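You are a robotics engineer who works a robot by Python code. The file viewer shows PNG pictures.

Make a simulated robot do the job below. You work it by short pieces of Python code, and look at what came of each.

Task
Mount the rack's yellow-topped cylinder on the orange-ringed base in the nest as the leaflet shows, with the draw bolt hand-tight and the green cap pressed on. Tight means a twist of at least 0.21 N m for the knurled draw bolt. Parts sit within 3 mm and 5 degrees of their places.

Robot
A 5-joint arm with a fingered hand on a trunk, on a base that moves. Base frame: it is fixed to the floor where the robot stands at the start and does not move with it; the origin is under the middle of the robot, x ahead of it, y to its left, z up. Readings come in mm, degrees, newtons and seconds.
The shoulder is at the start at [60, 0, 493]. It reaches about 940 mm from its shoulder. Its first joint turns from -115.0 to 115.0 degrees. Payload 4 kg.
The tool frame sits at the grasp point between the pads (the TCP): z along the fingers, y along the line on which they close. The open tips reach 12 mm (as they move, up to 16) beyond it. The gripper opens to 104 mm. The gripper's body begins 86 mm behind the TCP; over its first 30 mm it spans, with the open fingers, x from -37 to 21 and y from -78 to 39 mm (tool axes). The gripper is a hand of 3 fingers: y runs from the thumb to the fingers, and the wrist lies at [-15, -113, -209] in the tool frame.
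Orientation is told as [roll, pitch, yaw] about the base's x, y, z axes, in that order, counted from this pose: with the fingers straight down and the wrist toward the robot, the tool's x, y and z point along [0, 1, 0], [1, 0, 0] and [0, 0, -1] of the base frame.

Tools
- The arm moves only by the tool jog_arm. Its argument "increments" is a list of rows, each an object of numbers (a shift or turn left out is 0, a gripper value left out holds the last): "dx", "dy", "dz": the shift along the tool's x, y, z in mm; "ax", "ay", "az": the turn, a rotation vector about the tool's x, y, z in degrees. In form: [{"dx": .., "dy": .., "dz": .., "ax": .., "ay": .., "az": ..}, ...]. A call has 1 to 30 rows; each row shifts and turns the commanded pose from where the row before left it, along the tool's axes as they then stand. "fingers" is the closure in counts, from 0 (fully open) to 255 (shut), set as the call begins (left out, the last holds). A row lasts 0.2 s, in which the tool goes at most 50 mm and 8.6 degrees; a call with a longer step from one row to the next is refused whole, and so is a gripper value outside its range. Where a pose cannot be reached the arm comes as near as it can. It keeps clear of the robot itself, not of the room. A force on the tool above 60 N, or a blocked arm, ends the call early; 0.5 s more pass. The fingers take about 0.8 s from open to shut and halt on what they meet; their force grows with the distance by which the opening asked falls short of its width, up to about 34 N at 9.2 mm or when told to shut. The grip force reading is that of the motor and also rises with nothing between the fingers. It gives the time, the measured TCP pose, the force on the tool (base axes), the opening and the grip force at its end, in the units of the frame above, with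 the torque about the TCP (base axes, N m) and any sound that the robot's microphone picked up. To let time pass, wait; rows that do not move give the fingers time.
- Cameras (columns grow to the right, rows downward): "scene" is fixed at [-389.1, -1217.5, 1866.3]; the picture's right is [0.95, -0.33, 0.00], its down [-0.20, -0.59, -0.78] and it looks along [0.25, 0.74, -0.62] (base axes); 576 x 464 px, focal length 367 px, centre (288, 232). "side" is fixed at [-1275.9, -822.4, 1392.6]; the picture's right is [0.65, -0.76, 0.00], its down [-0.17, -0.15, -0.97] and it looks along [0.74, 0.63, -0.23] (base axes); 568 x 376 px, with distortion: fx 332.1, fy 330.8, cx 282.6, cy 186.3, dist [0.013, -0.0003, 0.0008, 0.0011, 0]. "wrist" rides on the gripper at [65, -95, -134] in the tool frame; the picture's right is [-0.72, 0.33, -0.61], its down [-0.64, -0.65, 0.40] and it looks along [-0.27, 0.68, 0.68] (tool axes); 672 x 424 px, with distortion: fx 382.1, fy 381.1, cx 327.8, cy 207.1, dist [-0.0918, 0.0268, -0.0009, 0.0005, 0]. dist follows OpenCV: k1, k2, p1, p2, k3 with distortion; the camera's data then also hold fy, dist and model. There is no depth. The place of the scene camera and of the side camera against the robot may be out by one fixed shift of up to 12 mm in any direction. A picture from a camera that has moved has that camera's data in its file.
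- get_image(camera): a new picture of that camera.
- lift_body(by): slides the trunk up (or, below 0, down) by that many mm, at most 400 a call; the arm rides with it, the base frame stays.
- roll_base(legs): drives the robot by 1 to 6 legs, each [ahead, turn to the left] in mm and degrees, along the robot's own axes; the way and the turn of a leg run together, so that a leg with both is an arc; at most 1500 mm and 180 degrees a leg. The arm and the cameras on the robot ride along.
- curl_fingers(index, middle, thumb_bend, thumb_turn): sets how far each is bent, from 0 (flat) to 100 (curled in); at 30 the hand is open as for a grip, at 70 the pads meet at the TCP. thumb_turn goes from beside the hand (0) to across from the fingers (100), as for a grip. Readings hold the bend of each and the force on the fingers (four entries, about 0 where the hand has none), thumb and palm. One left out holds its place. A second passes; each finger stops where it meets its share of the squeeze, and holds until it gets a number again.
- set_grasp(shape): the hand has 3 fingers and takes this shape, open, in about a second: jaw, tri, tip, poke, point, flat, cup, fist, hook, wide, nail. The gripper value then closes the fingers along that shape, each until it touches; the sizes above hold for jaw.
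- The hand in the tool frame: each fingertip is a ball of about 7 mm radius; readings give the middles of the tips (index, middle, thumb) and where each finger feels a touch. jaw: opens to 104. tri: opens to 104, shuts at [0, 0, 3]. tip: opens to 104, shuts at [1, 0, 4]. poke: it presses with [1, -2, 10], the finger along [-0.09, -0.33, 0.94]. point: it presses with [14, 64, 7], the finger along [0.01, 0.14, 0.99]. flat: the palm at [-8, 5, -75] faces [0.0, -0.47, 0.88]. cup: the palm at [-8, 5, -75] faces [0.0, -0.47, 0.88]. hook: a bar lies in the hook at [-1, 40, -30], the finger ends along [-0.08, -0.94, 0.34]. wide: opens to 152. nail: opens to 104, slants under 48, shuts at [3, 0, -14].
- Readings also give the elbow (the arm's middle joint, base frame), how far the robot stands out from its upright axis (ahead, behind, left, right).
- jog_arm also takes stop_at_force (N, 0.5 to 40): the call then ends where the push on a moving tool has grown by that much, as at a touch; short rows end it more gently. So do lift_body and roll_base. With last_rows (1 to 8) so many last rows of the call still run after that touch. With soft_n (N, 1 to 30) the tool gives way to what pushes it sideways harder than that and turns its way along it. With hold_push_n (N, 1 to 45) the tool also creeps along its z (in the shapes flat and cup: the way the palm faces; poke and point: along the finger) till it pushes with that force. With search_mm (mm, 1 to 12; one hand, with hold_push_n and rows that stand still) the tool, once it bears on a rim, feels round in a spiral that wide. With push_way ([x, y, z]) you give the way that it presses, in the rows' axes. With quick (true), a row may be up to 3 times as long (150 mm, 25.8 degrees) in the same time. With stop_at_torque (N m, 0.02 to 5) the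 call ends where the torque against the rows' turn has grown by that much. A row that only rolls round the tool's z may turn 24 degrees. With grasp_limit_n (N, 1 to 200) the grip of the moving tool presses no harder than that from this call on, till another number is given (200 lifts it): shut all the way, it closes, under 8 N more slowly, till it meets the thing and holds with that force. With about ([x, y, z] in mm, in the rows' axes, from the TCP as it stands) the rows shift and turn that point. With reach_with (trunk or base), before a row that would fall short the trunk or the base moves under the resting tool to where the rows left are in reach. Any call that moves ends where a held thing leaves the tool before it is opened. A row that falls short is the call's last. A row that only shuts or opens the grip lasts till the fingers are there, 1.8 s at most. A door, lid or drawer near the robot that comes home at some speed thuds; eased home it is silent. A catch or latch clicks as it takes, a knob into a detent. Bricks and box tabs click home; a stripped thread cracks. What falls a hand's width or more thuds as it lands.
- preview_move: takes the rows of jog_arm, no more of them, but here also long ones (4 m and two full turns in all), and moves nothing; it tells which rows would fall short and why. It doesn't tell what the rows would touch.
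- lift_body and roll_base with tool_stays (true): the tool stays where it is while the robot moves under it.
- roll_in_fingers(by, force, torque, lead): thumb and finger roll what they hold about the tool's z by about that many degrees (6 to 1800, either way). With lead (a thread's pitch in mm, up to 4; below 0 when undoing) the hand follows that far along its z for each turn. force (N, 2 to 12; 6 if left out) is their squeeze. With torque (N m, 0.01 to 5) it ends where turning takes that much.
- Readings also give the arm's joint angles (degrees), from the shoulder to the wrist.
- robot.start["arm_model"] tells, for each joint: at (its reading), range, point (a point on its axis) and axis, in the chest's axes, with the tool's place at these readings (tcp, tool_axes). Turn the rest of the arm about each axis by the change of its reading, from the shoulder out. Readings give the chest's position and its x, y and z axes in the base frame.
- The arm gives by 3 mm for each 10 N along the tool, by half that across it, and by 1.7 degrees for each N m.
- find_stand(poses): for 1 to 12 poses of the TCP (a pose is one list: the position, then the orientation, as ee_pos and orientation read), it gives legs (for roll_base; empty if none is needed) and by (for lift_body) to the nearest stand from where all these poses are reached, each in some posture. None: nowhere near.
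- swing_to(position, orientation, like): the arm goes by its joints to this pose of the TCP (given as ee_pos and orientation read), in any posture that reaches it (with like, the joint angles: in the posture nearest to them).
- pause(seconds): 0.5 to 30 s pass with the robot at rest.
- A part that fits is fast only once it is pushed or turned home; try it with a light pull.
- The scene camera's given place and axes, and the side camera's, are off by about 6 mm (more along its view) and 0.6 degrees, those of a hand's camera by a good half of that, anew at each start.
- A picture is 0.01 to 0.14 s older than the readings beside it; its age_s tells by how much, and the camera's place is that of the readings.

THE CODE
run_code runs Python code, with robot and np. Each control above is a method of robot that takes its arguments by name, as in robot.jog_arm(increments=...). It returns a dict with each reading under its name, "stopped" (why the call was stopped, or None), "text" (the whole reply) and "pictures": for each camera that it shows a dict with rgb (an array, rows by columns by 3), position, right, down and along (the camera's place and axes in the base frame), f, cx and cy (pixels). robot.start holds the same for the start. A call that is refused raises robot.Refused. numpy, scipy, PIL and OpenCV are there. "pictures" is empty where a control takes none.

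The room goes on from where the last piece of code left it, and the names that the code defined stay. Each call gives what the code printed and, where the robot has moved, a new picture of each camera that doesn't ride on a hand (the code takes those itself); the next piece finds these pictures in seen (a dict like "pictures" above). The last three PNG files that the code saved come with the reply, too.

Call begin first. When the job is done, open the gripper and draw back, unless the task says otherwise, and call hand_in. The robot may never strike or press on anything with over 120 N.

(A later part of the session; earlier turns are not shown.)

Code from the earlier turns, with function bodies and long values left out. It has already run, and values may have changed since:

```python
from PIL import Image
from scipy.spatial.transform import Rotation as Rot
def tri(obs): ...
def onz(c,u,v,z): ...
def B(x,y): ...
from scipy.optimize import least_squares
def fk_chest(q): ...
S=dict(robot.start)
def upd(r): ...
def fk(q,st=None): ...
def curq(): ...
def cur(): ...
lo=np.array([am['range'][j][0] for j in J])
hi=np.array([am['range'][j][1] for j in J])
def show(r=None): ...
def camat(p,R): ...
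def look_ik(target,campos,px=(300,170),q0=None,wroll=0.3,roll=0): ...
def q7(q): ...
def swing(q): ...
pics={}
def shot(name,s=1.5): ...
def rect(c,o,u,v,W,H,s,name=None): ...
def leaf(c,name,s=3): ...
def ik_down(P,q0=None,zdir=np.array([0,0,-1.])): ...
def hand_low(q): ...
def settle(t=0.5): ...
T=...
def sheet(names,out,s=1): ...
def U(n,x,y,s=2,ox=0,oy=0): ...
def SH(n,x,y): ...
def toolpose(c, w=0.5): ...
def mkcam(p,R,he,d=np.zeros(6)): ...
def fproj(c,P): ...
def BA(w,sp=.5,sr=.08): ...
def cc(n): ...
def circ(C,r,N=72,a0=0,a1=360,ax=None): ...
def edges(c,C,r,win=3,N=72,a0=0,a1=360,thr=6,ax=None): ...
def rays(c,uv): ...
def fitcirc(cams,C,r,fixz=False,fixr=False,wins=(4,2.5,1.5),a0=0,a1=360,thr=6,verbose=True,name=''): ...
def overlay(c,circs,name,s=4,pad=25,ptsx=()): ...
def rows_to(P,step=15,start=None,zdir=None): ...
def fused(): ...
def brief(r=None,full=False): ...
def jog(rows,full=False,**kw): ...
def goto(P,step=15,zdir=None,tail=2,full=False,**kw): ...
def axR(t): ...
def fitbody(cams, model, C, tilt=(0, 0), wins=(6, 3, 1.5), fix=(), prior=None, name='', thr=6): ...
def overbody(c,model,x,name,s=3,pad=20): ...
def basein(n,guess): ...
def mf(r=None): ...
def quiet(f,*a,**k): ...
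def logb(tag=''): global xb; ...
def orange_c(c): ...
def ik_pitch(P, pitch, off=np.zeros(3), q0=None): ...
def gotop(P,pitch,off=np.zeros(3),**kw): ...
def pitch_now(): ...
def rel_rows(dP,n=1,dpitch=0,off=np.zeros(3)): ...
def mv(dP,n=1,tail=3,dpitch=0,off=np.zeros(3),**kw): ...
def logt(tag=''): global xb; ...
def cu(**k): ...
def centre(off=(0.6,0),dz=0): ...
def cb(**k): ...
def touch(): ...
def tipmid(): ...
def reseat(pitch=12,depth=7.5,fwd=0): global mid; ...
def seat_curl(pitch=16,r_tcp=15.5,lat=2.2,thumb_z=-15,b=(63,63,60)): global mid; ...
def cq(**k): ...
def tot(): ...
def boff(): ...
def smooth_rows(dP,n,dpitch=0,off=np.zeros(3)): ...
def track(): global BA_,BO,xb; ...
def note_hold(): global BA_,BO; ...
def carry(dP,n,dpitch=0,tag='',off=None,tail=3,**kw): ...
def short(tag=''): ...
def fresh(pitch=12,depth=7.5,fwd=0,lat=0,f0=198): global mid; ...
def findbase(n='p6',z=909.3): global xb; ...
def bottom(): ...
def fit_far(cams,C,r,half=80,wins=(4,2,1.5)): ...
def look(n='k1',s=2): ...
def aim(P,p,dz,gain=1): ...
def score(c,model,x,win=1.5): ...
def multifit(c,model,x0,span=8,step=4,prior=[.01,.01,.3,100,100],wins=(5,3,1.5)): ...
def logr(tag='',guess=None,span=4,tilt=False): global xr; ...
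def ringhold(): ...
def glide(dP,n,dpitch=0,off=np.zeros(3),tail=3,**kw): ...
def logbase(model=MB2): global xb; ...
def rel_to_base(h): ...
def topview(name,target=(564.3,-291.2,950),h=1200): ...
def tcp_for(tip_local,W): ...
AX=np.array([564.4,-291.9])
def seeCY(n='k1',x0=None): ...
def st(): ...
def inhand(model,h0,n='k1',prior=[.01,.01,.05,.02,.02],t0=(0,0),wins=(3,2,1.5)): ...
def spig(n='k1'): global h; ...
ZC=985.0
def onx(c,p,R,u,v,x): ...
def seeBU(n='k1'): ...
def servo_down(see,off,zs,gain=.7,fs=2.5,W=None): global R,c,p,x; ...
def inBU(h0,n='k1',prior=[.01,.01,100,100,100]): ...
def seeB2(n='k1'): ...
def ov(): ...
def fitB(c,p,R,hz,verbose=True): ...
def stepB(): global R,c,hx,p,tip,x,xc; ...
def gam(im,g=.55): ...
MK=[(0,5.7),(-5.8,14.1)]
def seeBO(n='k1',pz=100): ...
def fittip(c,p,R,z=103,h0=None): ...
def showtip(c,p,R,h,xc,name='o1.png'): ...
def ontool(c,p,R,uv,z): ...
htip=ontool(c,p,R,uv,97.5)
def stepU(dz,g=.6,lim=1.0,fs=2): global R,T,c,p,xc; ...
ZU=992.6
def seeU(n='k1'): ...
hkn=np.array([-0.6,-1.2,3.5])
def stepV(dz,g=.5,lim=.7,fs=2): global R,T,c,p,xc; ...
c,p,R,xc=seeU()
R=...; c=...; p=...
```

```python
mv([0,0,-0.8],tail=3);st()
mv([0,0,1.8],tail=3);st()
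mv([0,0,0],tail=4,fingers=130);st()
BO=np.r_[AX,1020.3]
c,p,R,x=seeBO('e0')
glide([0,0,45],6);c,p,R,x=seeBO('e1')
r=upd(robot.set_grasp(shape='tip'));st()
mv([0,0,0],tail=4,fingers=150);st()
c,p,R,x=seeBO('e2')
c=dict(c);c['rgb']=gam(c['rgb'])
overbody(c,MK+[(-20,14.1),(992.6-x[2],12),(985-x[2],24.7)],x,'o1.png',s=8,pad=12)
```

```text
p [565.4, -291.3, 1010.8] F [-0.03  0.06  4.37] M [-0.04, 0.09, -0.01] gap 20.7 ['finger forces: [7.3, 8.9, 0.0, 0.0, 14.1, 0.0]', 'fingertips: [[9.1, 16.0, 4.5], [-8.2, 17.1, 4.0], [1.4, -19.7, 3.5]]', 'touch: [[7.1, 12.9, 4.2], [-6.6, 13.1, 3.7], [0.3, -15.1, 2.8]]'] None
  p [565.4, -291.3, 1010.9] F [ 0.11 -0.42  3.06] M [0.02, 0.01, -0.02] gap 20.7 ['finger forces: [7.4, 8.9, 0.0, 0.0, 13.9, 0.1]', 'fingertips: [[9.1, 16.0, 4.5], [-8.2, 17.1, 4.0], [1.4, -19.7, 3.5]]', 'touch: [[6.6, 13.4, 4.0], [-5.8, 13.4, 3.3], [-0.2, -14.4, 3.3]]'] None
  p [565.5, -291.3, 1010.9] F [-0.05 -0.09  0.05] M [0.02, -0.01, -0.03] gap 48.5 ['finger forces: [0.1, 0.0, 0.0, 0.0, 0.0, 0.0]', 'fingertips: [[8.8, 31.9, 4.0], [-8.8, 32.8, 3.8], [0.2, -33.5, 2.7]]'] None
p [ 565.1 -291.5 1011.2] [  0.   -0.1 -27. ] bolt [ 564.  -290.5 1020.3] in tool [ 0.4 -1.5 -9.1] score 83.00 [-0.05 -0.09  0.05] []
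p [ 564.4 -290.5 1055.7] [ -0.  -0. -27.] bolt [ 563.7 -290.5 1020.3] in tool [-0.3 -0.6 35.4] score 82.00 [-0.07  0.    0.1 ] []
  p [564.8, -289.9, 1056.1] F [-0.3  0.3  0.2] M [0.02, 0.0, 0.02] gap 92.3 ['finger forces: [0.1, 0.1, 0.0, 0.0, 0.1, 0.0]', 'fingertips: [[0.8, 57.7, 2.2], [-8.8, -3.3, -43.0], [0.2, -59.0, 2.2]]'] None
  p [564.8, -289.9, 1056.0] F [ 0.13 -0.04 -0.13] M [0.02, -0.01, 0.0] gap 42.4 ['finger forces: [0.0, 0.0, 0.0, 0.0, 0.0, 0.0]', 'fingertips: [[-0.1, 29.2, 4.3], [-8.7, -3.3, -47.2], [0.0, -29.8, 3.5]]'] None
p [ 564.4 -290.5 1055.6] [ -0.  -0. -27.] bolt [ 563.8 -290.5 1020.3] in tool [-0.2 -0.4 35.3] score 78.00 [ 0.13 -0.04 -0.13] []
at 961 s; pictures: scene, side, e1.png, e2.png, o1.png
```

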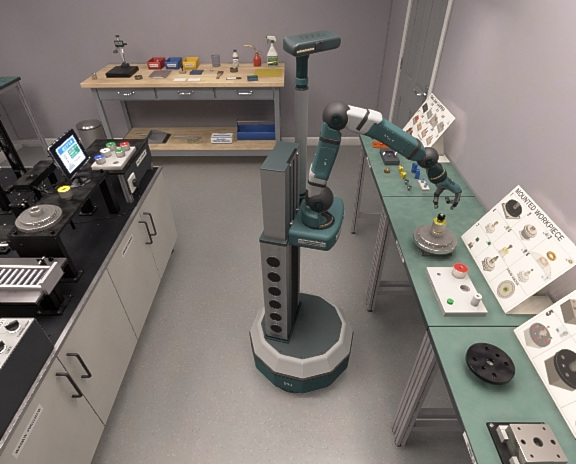

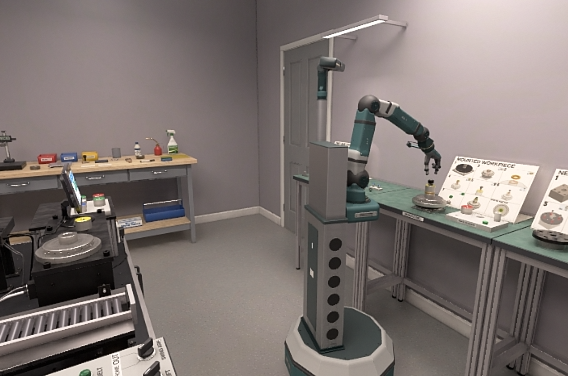

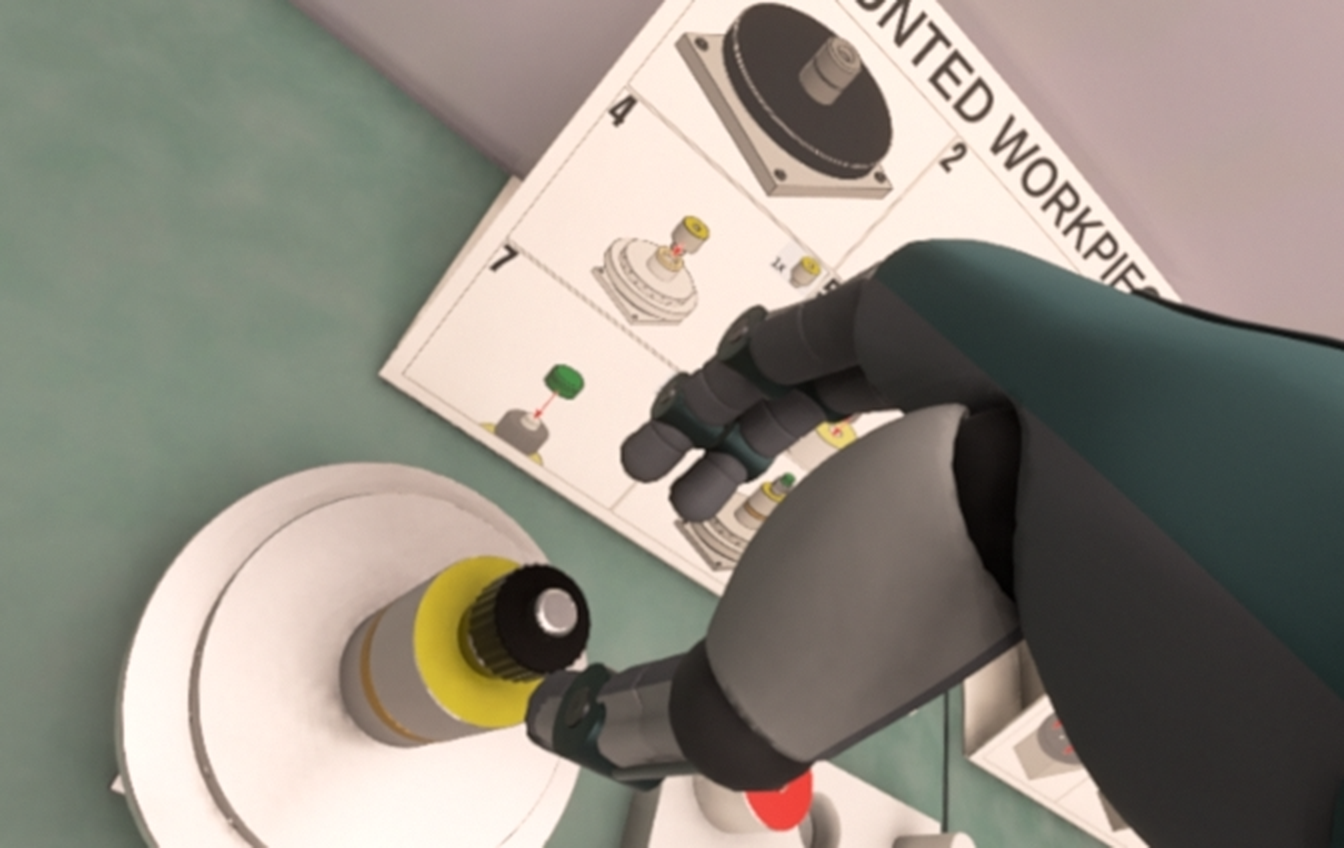

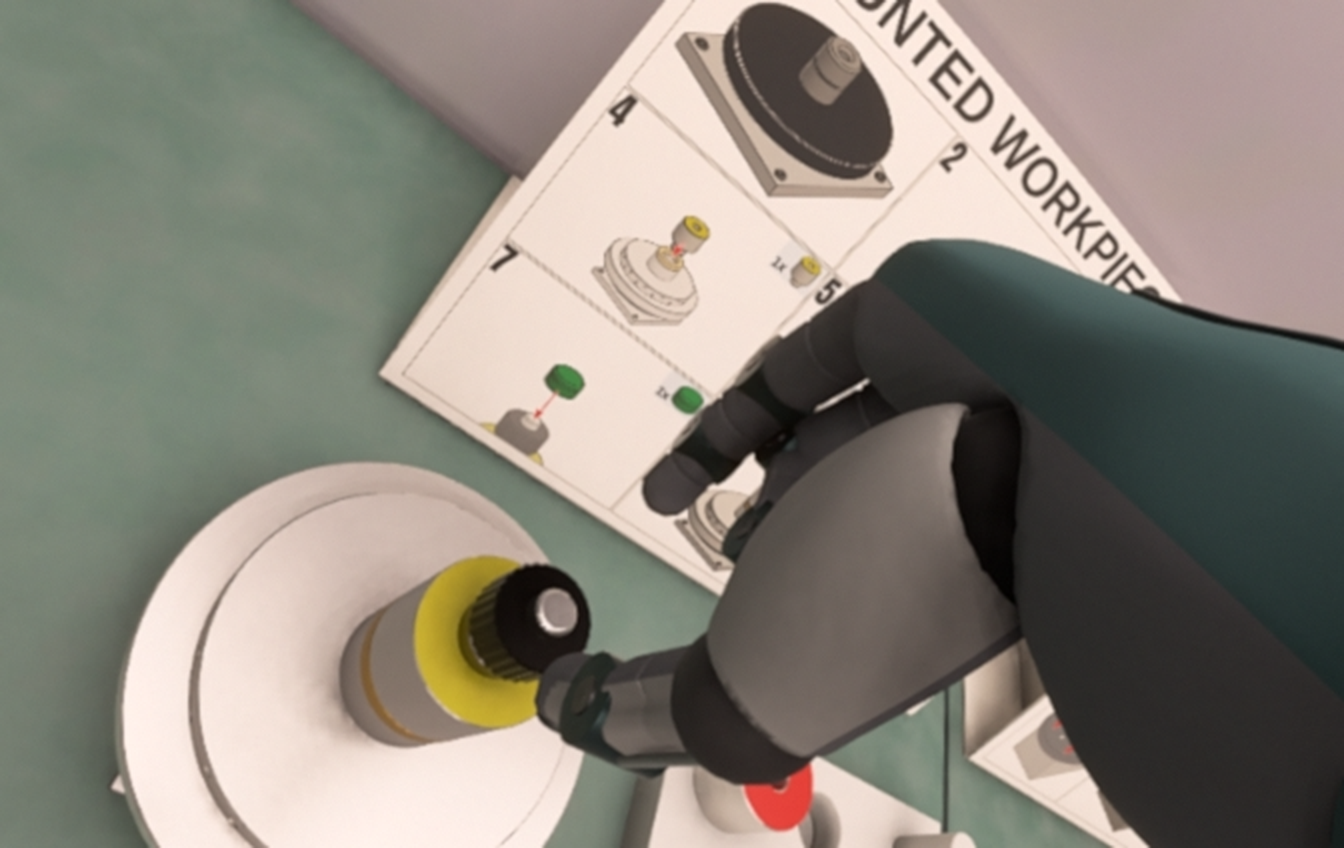

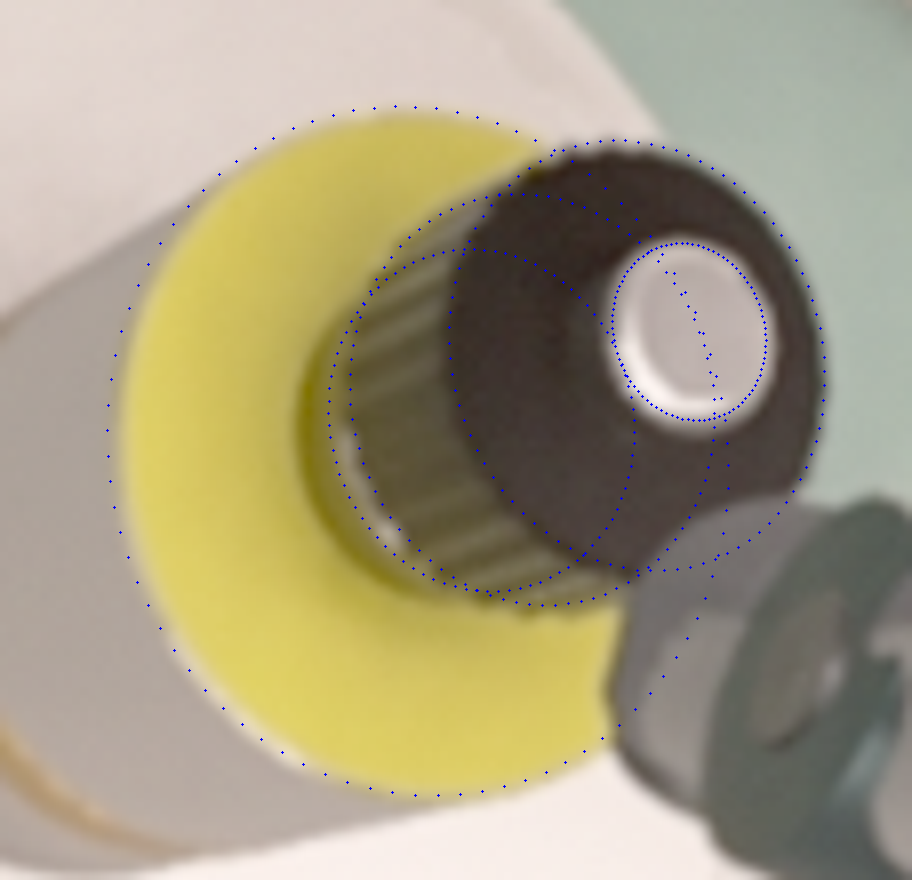

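```python
def knobz(n='k1',z0=None,verbose=True):
    global BO
    c,(p,R)=look(n)
    s,xc=multifit(c,[(0,24.7)],np.r_[AX,ZC,0,0],span=2,step=2,prior=[.01,.01,100,100,100],wins=(2,1.5,1))
    best=None
    for z in np.arange(1009,1021.1,1.5):
        x=quiet(fitbody,[c],MK,np.r_[xc[:2],z],prior=[.01,.01,100,100,100],wins=(2,1.5,1));s=score(c,MK,x)
        if best is None or s>best[0]: best=(s,x)
    x=best[1];o=c['position'];w=x[:3]-o
    t=np.dot(xc[:2]-o[:2],w[:2])/np.dot(w[:2],w[:2]);K=o+w*t
    if verbose: print('p',p.round(1),'axis',xc[:2].round(1),'stud top z %.2f'%K[2],'side off %.2f'%np.linalg.norm(K[:2]-xc[:2]),'in tool',((K-p)@R).round(1),'score',best[0],'F',mf())
    BO=K
    return c,p,R,np.r_[K,0,0]
c,p,R,x=knobz()
servo_down(knobz,[0.3,-0.3],(1030,1018,1010.5))
for i in range(3):
    e=(x[:3]-p)@R
    if np.hypot(e[0]-.3,e[1]+.3)<0.7 and abs(e[2]+9.3)<1.2: break
    servo_down(knobz,[0.3,-0.3],(x[2]-9.3,),gain=.6)
r=upd(robot.roll_in_fingers(by=180,force=6,lead=1.25,torque=0.1));print(r['text'])
c,p,R,x=knobz()
```

```text
p [ 564.4 -290.5 1055.6] axis [ 563.6 -291.4] stud top z 1019.12 side off 0.68 in tool [-0.6  0.1 36.5] score 79 F [ 0.13 -0.04 -0.13]
p [ 565.  -290.8 1029.1] axis [ 564.  -290.6] stud top z 1018.83 side off 0.47 in tool [ 0.1 -0.7 10.3] score 70 F [0.19 0.45 0.3 ]
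p [ 564.6 -291.5 1017.9] axis [ 563.8 -290.9] stud top z 1019.11 side off 0.09 in tool [ 0.2 -0.9 -1.2] score 79 F [-0.29 -0.04  0.14]
p [ 563.2 -291.1 1010.6] axis [ 563.4 -291.1] stud top z 1019.00 side off 0.03 in tool [ 0.1  0.1 -8.4] score 71 F [ 0.36  0.46 -0.07]
time_s: 981.7
ee_pos: [563.3, -290.6, 1010.6]
orientation: [0.0, 0.0, -27.0]
contact_force: [-0.7, -0.7, 0.2]
mean force: [1.26, -0.6, 0.17]
moment: [0.03, 0.0, -0.01]
finger_gap: 29.3
grasp_force: 0.0
shape: tip
bend: [58.0, 95.0, 61.0, 100.0]
finger forces: [0.1, 0.1, 0.0, 0.0, 0.0, 0.0]
fingertips: [[6.2, 22.9, 5.8], [-8.4, -2.2, -50.5], [-6.8, -24.2, 3.0]]
joint angles: [-7.4, 4.6, 0.0, 121.4, 0.0, 17.0, -0.1]
elbow: [182.7, -114.8, 1399.3]
trunk travel left (down, up): [-576.0, 414.0]
robot x, y, heading: [77.6, -51.8, -34.5]
stands out: [588.0, 286.0, 326.0, 326.0]
chest position: [73.9, -51.0, 1062.4]
chest axes: [[0.8252, -0.5649, 0.0], [0.5649, 0.8252, -0.0001], [0.0001, 0.0001, 1.0]]
fingers rolled: 180.0
strokes: 6
p [ 563.7 -291.5 1010.5] axis [ 563.6 -291.1] stud top z 1017.98 side off 0.14 in tool [ 0.2 -0.3 -7.4] score 67 F [ 1.26 -0.6   0.17]
at 982 s; pictures: scene, side, k1.png
```

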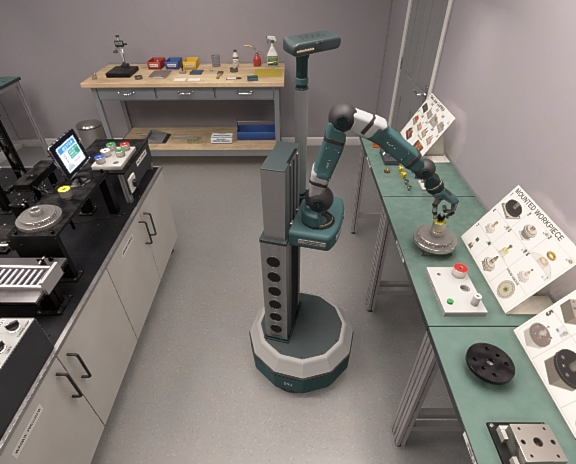

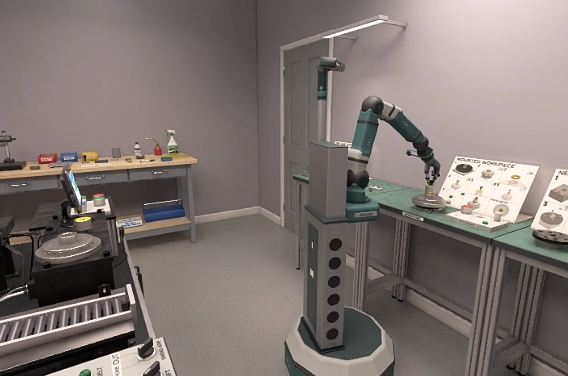

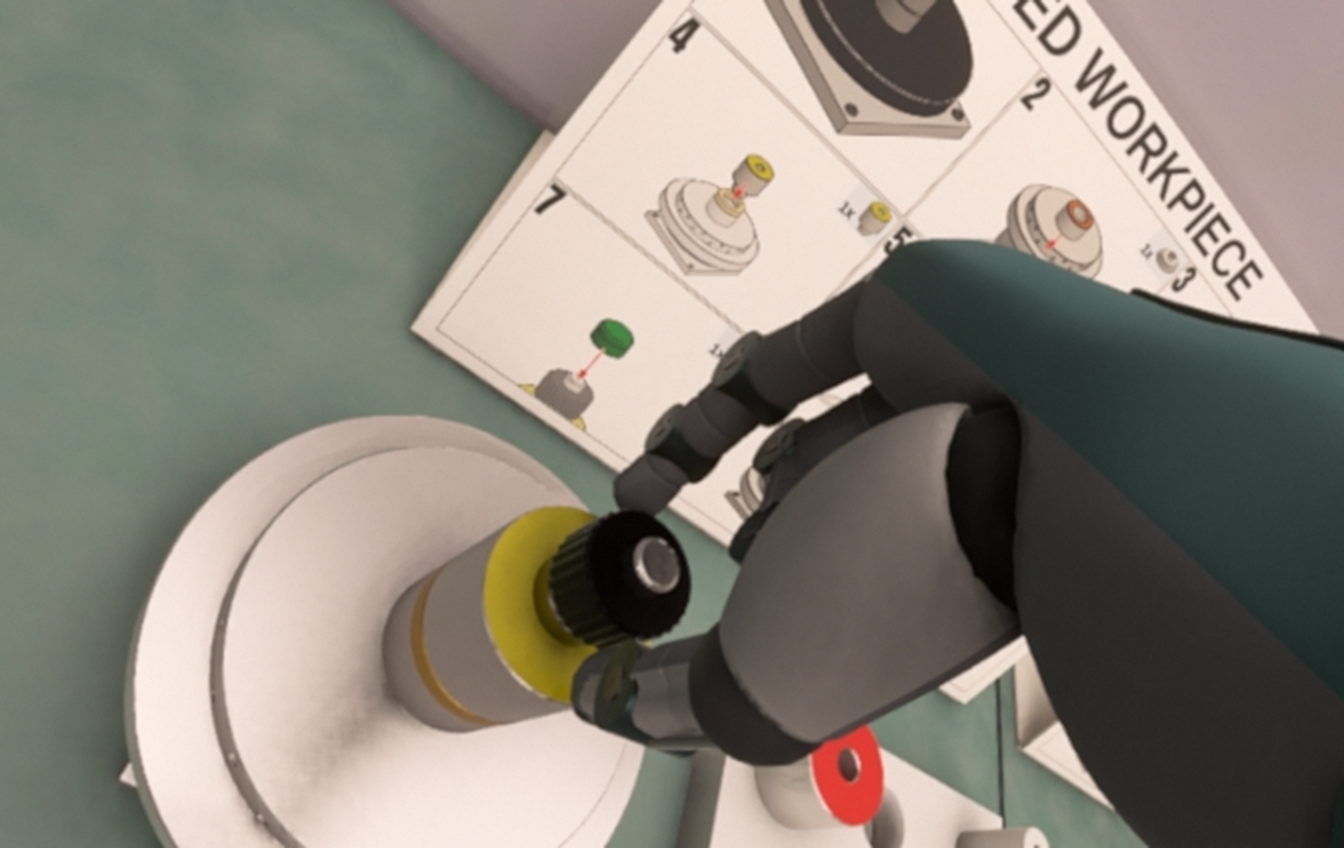

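```python
def roll(**kw):
    r=upd(robot.roll_in_fingers(**kw))
    L=r['text'].split('\n');skip=('elbow','trunk','robot x','stands','chest','joint','shape','bend','orientation','grasp_force','contact_force')
    print(' | '.join(l for l in L if not l.startswith(skip)),'|| stopped:',r['stopped']);return r
roll(by=360,force=6,lead=1.5,torque=0.1)
c,p,R,x=knobz()
```

```text
time_s: 1004.1 | ee_pos: [563.6, -291.2, 1009.0] | mean force: [-0.85, 0.64, 0.15] | moment: [0.01, 0.01, 0.01] | finger_gap: 27.9 | finger forces: [0.0, 0.0, 0.0, 0.0, 0.0, 0.1] | fingertips: [[6.8, 22.5, 4.5], [-7.9, -3.2, -50.6], [-8.3, -22.7, 3.8]] | fingers rolled: 358.0 | strokes: 10 || stopped: None
p [ 563.6 -292.4 1009. ] axis [ 563.3 -292.1] stud top z 1016.23 side off 0.01 in tool [ 0.2 -0.4 -7.3] score 83 F [-0.85  0.64  0.15]
at 1004 s; pictures: scene, side, k1.png
```

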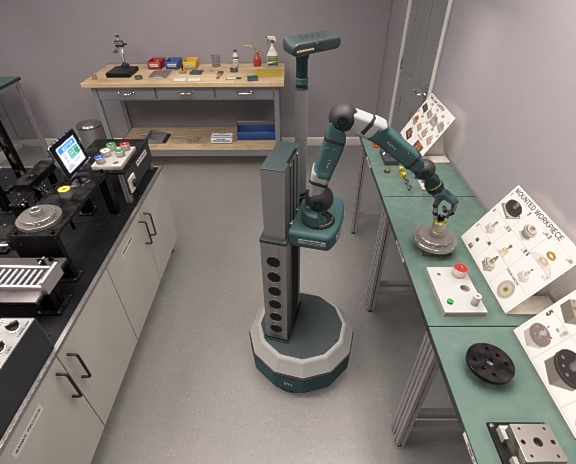

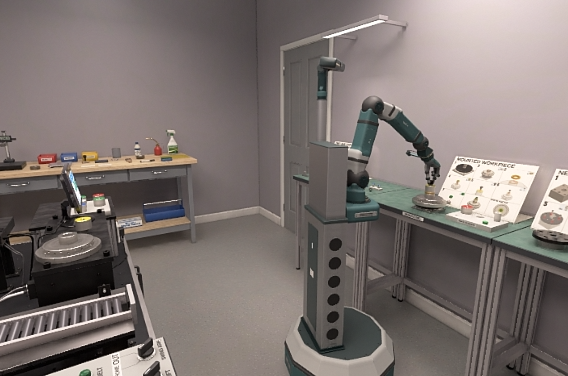

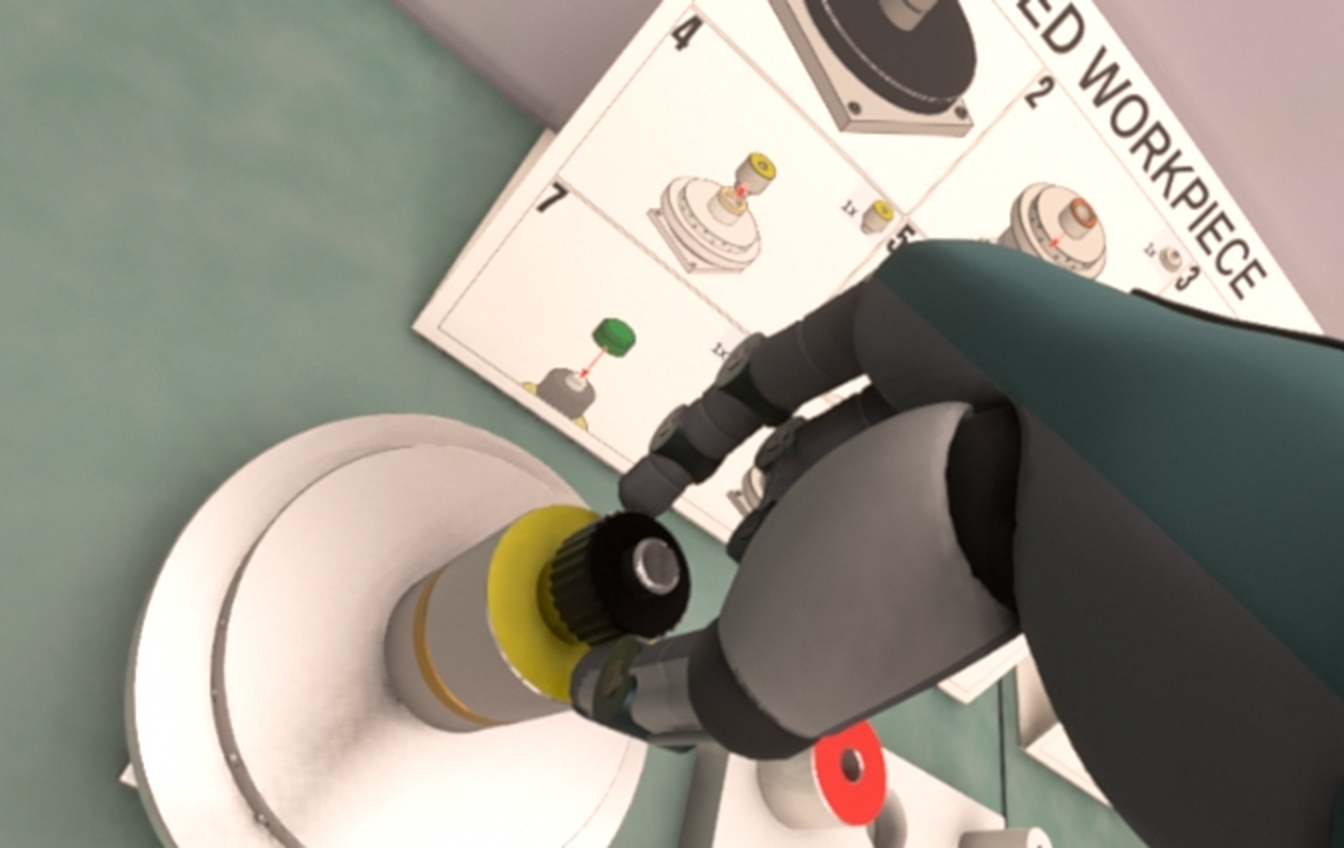

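```python
mv([0,0,-1.2],tail=2)
for i in range(4):
    r=roll(by=360,force=6,lead=1.75,torque=0.1)
    c,p,R,x=knobz()
    if r['stopped'] or 'torque' in r['text']: break
print(r['text'])
```

```text
time_s: 1027.5 | ee_pos: [564.7, -291.9, 1006.2] | mean force: [0.54, 0.02, -0.04] | moment: [-0.03, 0.0, -0.02] | finger_gap: 27.0 | finger forces: [0.0, 0.1, 0.0, 0.0, 0.1, 0.0] | fingertips: [[8.6, 22.0, 4.3], [-9.4, -2.7, -50.6], [-9.2, -22.4, 2.2]] | fingers rolled: 363.0 | strokes: 10 || stopped: None
p [ 564.5 -292.4 1006.2] axis [ 564.5 -292.3] stud top z 1014.88 side off 0.07 in tool [ 0.1 -0.1 -8.7] score 69 F [ 0.54  0.02 -0.04]
time_s: 1050.1 | ee_pos: [564.4, -291.3, 1004.2] | mean force: [1.53, -0.91, 0.01] | moment: [0.0, -0.06, 0.03] | finger_gap: 25.2 | finger forces: [9.0, 0.0, 0.1, 0.0, 7.0, 0.0] | fingertips: [[0.3, 19.0, 4.2], [-8.0, -2.6, -59.0], [-0.6, -20.1, 2.5]] | touch: [[0.4, 14.8, 4.6], -, [-0.1, -14.8, 2.3]] | fingers rolled: 261.0 | strokes: 7 | stopped: the wrist has no room to roll || stopped: the wrist has no room to roll
p [ 564.8 -291.5 1004.2] axis [ 564.  -291.6] stud top z 1013.65 side off 0.40 in tool [-0.2 -0.4 -9.5] score 59 F [ 1.53 -0.91  0.01]
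time_s: 1050.1
ee_pos: [564.4, -291.3, 1004.2]
orientation: [0.0, 0.0, -26.9]
contact_force: [0.6, -1.6, -0.3]
mean force: [1.53, -0.91, 0.01]
moment: [0.0, -0.06, 0.03]
finger_gap: 25.2
grasp_force: 9.1
shape: tip
bend: [60.0, 100.0, 59.0, 100.0]
finger forces: [9.0, 0.0, 0.1, 0.0, 7.0, 0.0]
fingertips: [[0.3, 19.0, 4.2], [-8.0, -2.6, -59.0], [-0.6, -20.1, 2.5]]
touch: [[0.4, 14.8, 4.6], -, [-0.1, -14.8, 2.3]]
joint angles: [-7.5, 5.1, 0.0, 122.0, 0.0, 15.9, 0.0]
elbow: [185.6, -116.5, 1399.4]
trunk travel left (down, up): [-576.0, 414.0]
robot x, y, heading: [77.6, -51.8, -34.5]
stands out: [585.0, 286.0, 326.0, 326.0]
chest position: [74.1, -51.1, 1062.4]
chest axes: [[0.8252, -0.5648, -0.0003], [0.5648, 0.8252, -0.0001], [0.0003, -0.0001, 1.0]]
fingers rolled: 261.0
strokes: 7
stopped: the wrist has no room to roll
at 1050 s; pictures: scene, side, k1.png
```

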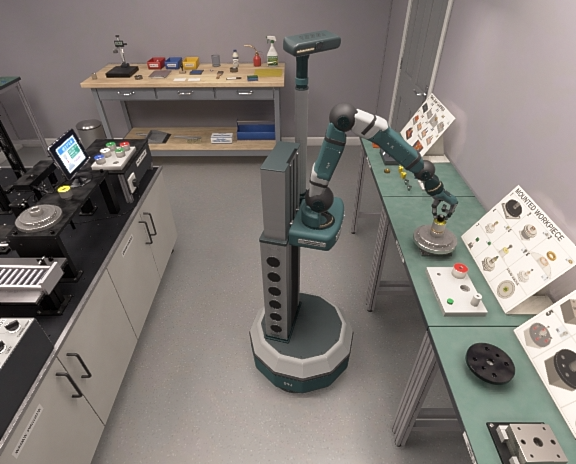

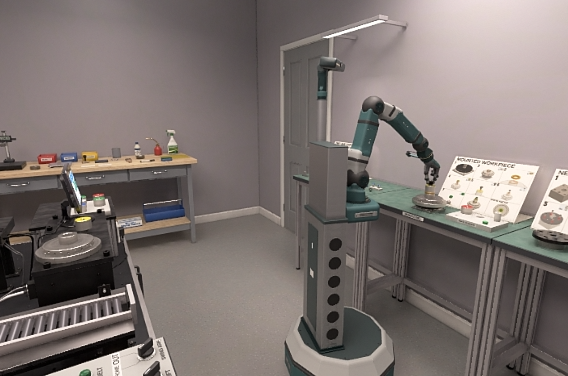

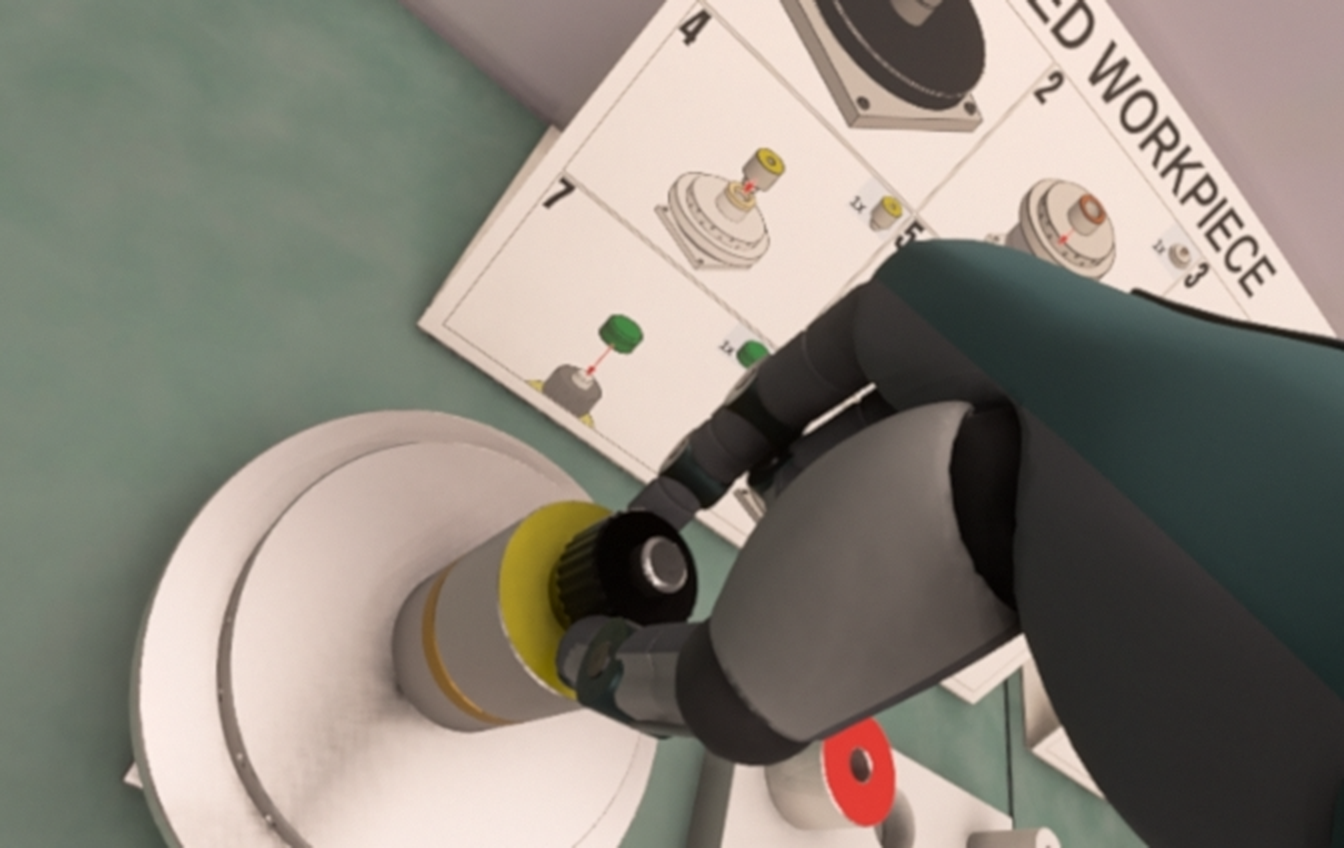

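```python
mv([0,0,0],tail=4,fingers=165);st()
c,p,R,x=knobz('n0')
r=roll(by=120,force=12,lead=1.5)
c,p,R,x=knobz('n1')
ims=[gam(pics[n]['rgb'][245:335,265:360],.45) for n in ('n0','n1')]
Image.fromarray(np.hstack(ims)).resize((190*7,90*7),Image.BICUBIC).save('o1.png')
```

```text
p [563.8, -292.1, 1005.1] F [ 0.17 -0.14  0.  ] M [0.02, -0.03, -0.02] gap 36.7 ['finger forces: [0.0, 0.0, 0.0, 0.0, 0.0, 0.0]', 'fingertips: [[-0.1, 26.2, 3.2], [-8.8, -3.7, -47.6], [-0.2, -25.6, 3.7]]'] None
p [ 564.5 -292.  1005.4] axis [ 564.6 -291.9] stud top z 1014.10 side off 0.04 in tool [ 0.2  0.1 -8.7] score 66 F [ 0.17 -0.14  0.  ]
time_s: 1066.4 | ee_pos: [563.3, -291.8, 1004.8] | mean force: [0.43, 0.07, -0.22] | moment: [-0.01, 0.0, 0.01] | finger_gap: 25.2 | finger forces: [10.2, 0.0, 0.0, 0.0, 9.7, 0.1] | fingertips: [[-0.5, 20.0, 4.1], [-8.6, -2.4, -57.4], [-0.5, -20.4, 3.3]] | touch: [[0.4, 14.7, 4.0], -, [0.3, -14.5, 4.0]] | fingers rolled: 61.0 | strokes: 2 | stopped: the wrist has no room to roll || stopped: the wrist has no room to roll
p [ 564.  -291.8 1005. ] axis [ 565.1 -292.6] stud top z 1014.40 side off 0.13 in tool [-0.2  1.4 -9.4] score 58 F [ 0.43  0.07 -0.22]
at 1066 s; pictures: scene, side, n0.png, n1.png, o1.png
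```

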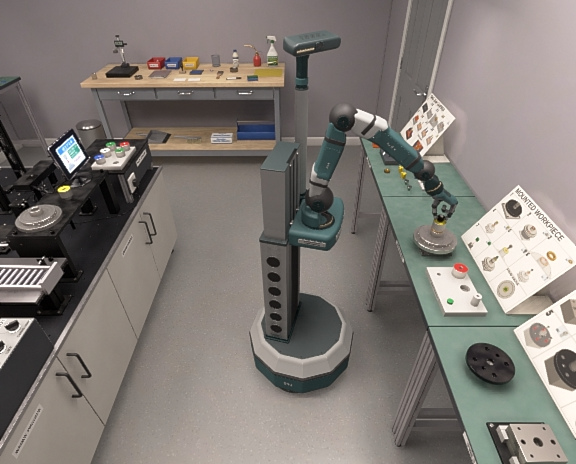

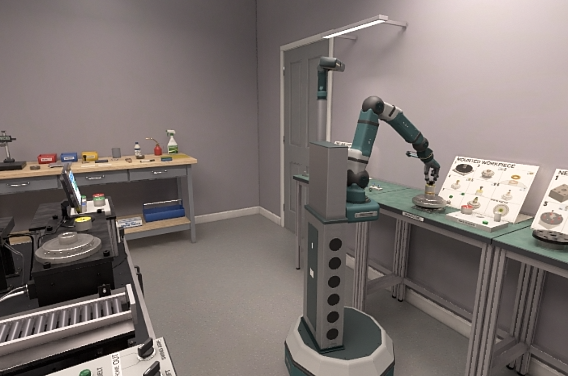

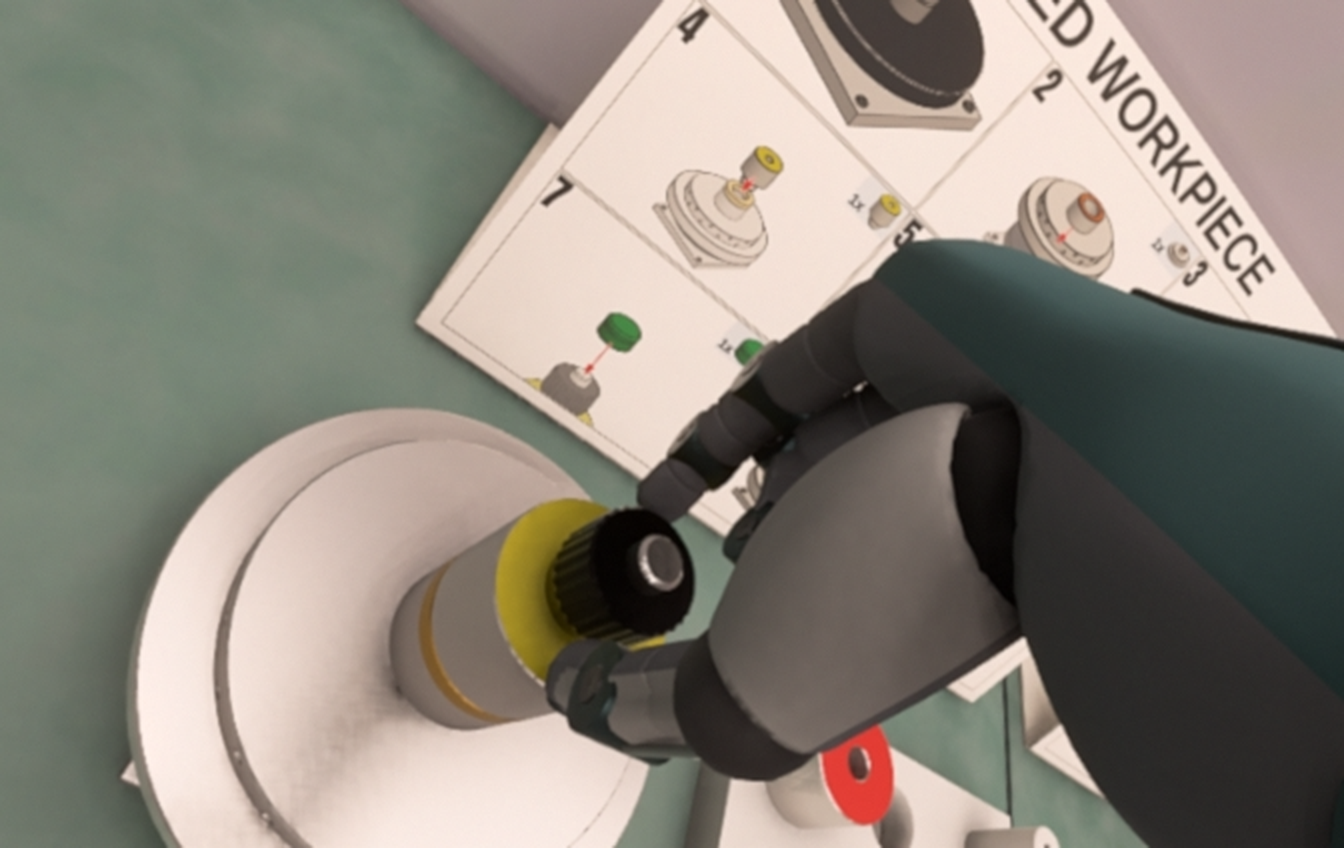

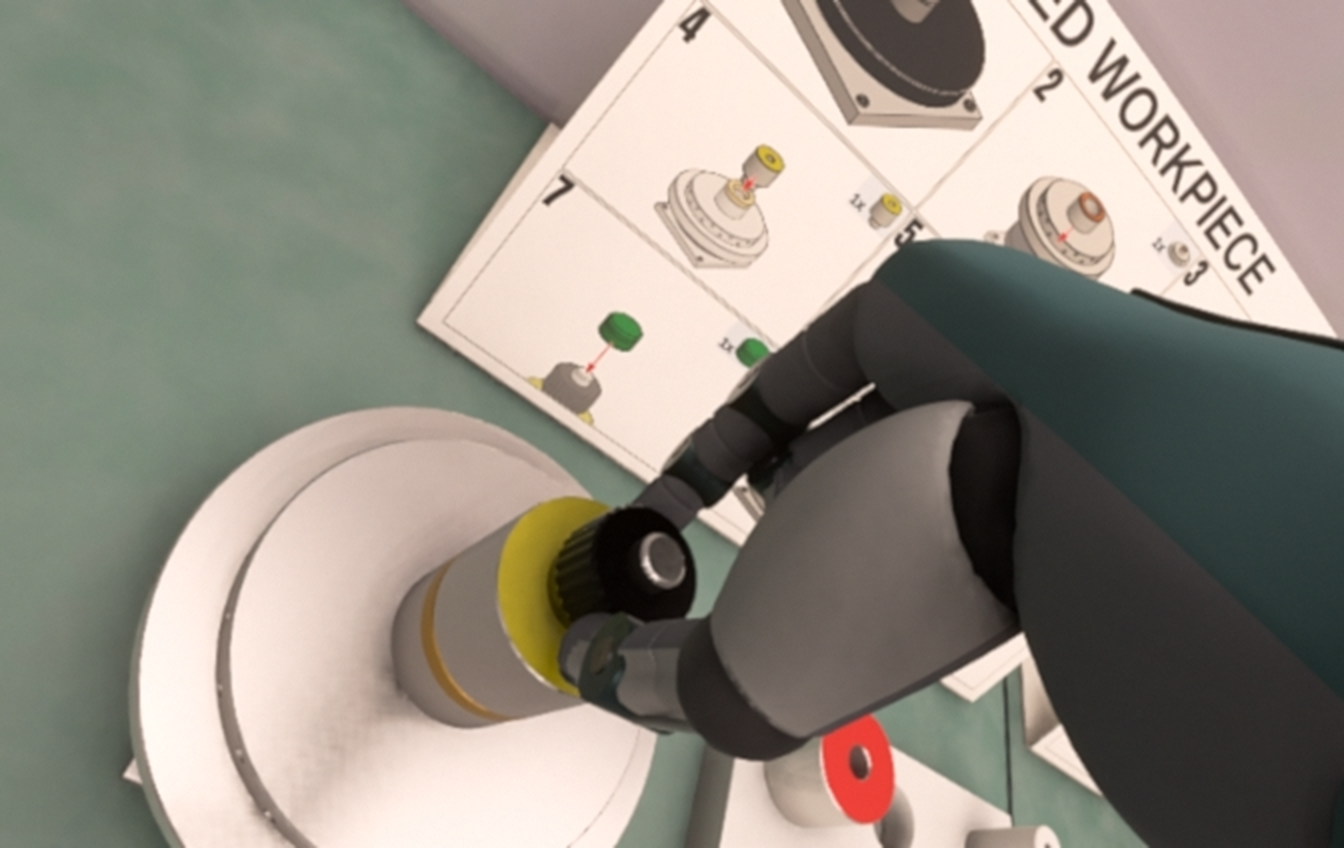

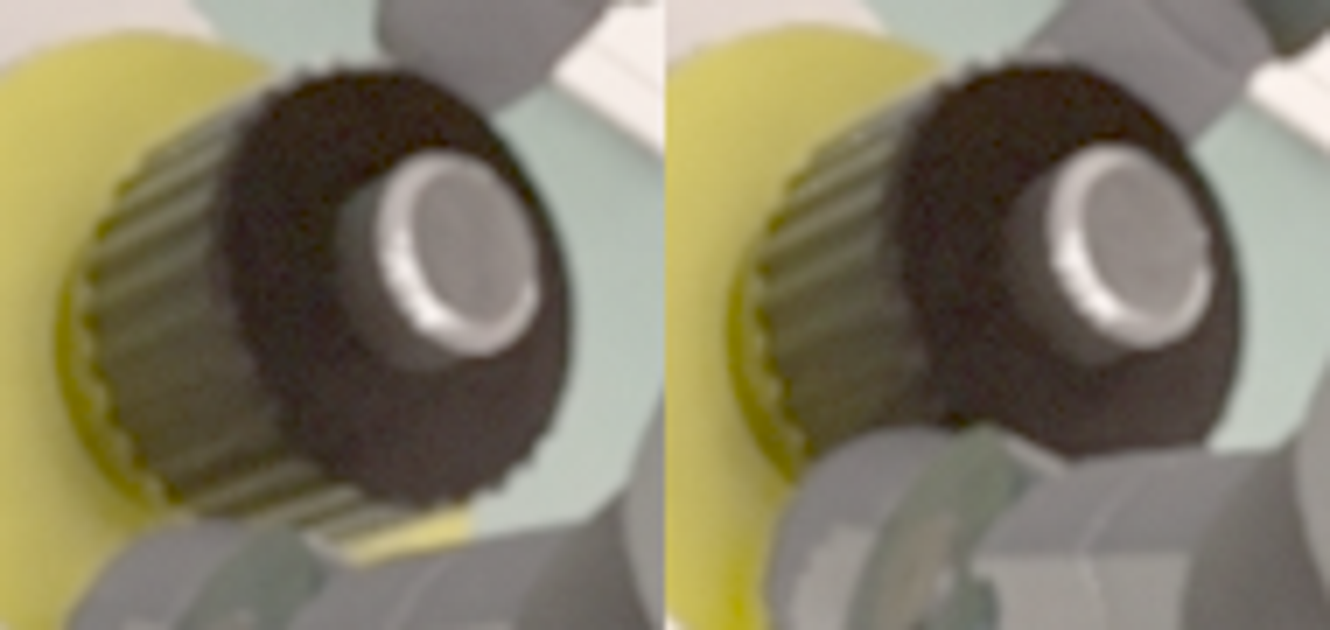

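```python
def ik_yaw(P,az,off,q0=None):
    d=np.array([np.cos(np.radians(az)),np.sin(np.radians(az)),0]);n=np.array([-d[1],d[0],0])
    def f(q):
        p,R=fk(q);return np.r_[p+R@off-P,R[2,1]*1000,R[:,1]@n*1000]
    s=least_squares(f,np.clip(q0 if q0 is not None else curq(),lo+1,hi-1),bounds=(lo,hi));assert s.cost<.05,(s.cost,s.x)
    return s.x
def az_now():
    p,R=cur();return np.degrees(np.arctan2(R[1,1],R[0,1]))
OFF=np.array([0,0,3.7]);p,R=cur();az0=az_now();print(az0)
for d in (20,10,0,-10,-20):
    q=ik_yaw(p+R@OFF,az0+d,OFF);pp,RR=fk(q);print(d,q.round(1),'tilt',np.degrees(np.arcsin(RR[2,0])).round(1),hand_low(q))
def yaw_rows(daz,n,dP=np.zeros(3),off=OFF):
    p,R=cur();a0=az_now();P0=p+R@off
    q=ik_yaw(P0,a0,off);pp,Rp=fk(q);rows=[]
    for i in range(1,n+1):
        q=ik_yaw(P0+np.array(dP,float)*i/n,a0+daz*i/n,off,q);pi,Ri=fk(q)
        d=Rp.T@(pi-pp);a=Rot.from_matrix(Rp.T@Ri).as_rotvec(degrees=True)
        rows.append(dict(zip(['dx','dy','dz','ax','ay','az'],[float(x) for x in np.r_[d,a]])));pp,Rp=pi,Ri
    return rows
print(yaw_rows(-2,1))
print(robot.preview_move(increments=yaw_rows(-15,5))['text'])
def mz(n=4):
    o=[];F=[]
    for i in range(n): settle(.5);o.append(S['moment']);F.append(mf())
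    return np.mean(o,0),np.mean(F,0)
mv([0,0,0],tail=4,fingers=165,grasp_limit_n=200);print('no load',mz(12))
```

```text
-26.9
20 [ -9.3   4.3 123.4  13.  -23. ] tilt -14.4 (np.float64(988.078477985006), np.float64(133.0366536147392))
10 [ -8.3   4.9 122.   15.5 -11.5] tilt -7.0 (np.float64(990.9364338596793), np.float64(132.9125156060696))
0 [ -7.4   4.9 122.   16.   -0.1] tilt -0.1 (np.float64(993.7761012198437), np.float64(131.20852313619443))
-10 [ -6.6   4.4 123.3  14.7  11.4] tilt 6.9 (np.float64(990.482076939405), np.float64(131.38012126666453))
-20 [ -5.8   3.5 125.8  11.4  23.2] tilt 14.4 (np.float64(987.045322371893), np.float64(133.71770619751425))
[{'dx': -0.08877860080426181, 'dy': -0.0029748352808897853, 'dz': 0.0010748753858813127, 'ax': -0.022061003588064888, 'ay': 1.3755373125879975, 'az': 1.999871047899152}]
every row is in reach
fingertips at the last pose, as now bent (base frame): [[578.0, -305.0, 1001.0], [548.0, -305.0, 1061.0], [548.0, -278.0, 1002.0]]
no load (array([ 0.003, -0.001,  0.003]), array([-0.147,  0.01 , -0.04 ]))
at 1074 s; pictures: scene, side
```

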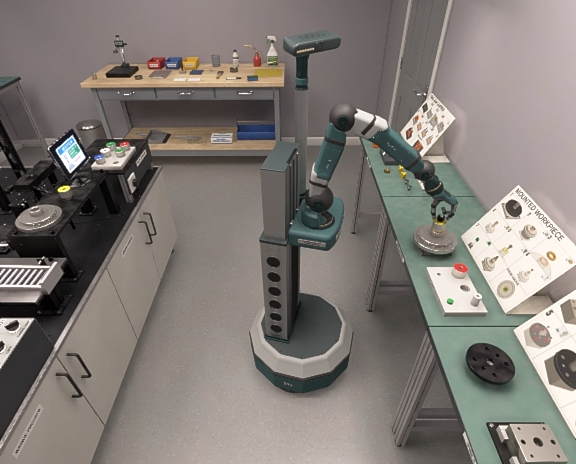

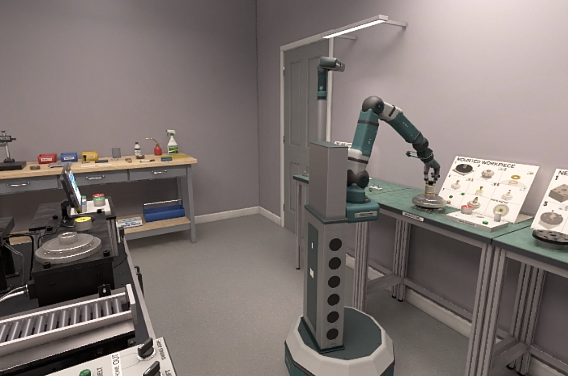

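```python
def yaw(daz,n=1,dP=np.zeros(3),tail=3,**kw):
    return upd(robot.jog_arm(increments=yaw_rows(daz,n,dP)+[{}]*tail,**kw))
ZK=1014.0
def seeK(n='k1'):
    c,(p,R)=look(n)
    s,x=multifit(c,MK,np.r_[AX,ZK,0,0],span=2,step=2,prior=[.01,.01,100,100,100],wins=(2,1.5,1))
    s,xc=multifit(c,[(0,24.7)],np.r_[AX,ZC,0,0],span=2,step=2,prior=[.01,.01,100,100,100],wins=(2,1.5,1))
    G=np.r_[(x[:2]+xc[:2])/2,ZK-13];e=G-(p+R@OFF)
    print('p',p.round(1),'az %.1f'%az_now(),'knob',x[:2].round(1),'cyl',xc[:2].round(1),'e',e.round(1),'in tool',(e@R).round(1))
    return c,p,R,e
yaw(14,5);c,p,R,e=seeK()
for i in range(4):
    if np.linalg.norm(e[:2])<.6 and abs(e[2])<1.2: break
    yaw(0,1,e*.6);c,p,R,e=seeK()
mv_=lambda **kw: upd(robot.jog_arm(increments=[{}]*5,**kw))
mv_(fingers=255,grasp_limit_n=7);st()
mv_(fingers=255,grasp_limit_n=200);st();print(S['grasp_force'],mz(3))
c,p,R,e=seeK()
```

```text
p [ 564.6 -290.7 1004.7] az -12.9 knob [ 564.1 -291.3] cyl [ 564.4 -291.7] e [-0.3 -0.2 -0. ] in tool [-0.2 -0.2  0.1]
  p [564.7, -290.9, 1005.0] F [ 0.78 -0.74  0.19] M [-0.02, -0.02, -0.03] gap 27.5 ['finger forces: [6.4, 0.0, 0.0, 0.0, 5.2, 0.0]', 'fingertips: [[0.5, 19.6, 3.5], [-8.0, -4.4, -56.7], [-0.3, -21.0, 3.4]]', 'touch: [[0.0, 15.5, 4.1], -, [0.3, -14.6, 2.1]]'] None
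  p [564.7, -289.6, 1004.1] F [ 0.59 -1.51  0.12] M [-0.02, -0.01, 0.06] gap 21.9 ['finger forces: [32.3, 0.1, 0.0, 0.0, 32.2, 0.1]', 'fingertips: [[0.6, 17.8, 3.7], [-7.8, -3.1, -57.3], [-0.4, -18.9, 2.4]]', 'touch: [[-0.3, 15.4, 3.9], -, [-0.4, -15.2, 2.2]]'] None
33.8 (array([ 0.003, -0.027,  0.057]), array([ 0.13 , -0.8  ,  0.037]))
p [ 564.9 -290.  1003.7] az -12.9 knob [ 564.  -290.8] cyl [ 564.3 -291.2] e [-0.5 -0.3  0.9] in tool [-0.6 -0.5 -0.8]
at 1080 s; pictures: scene, side, k1.png
```

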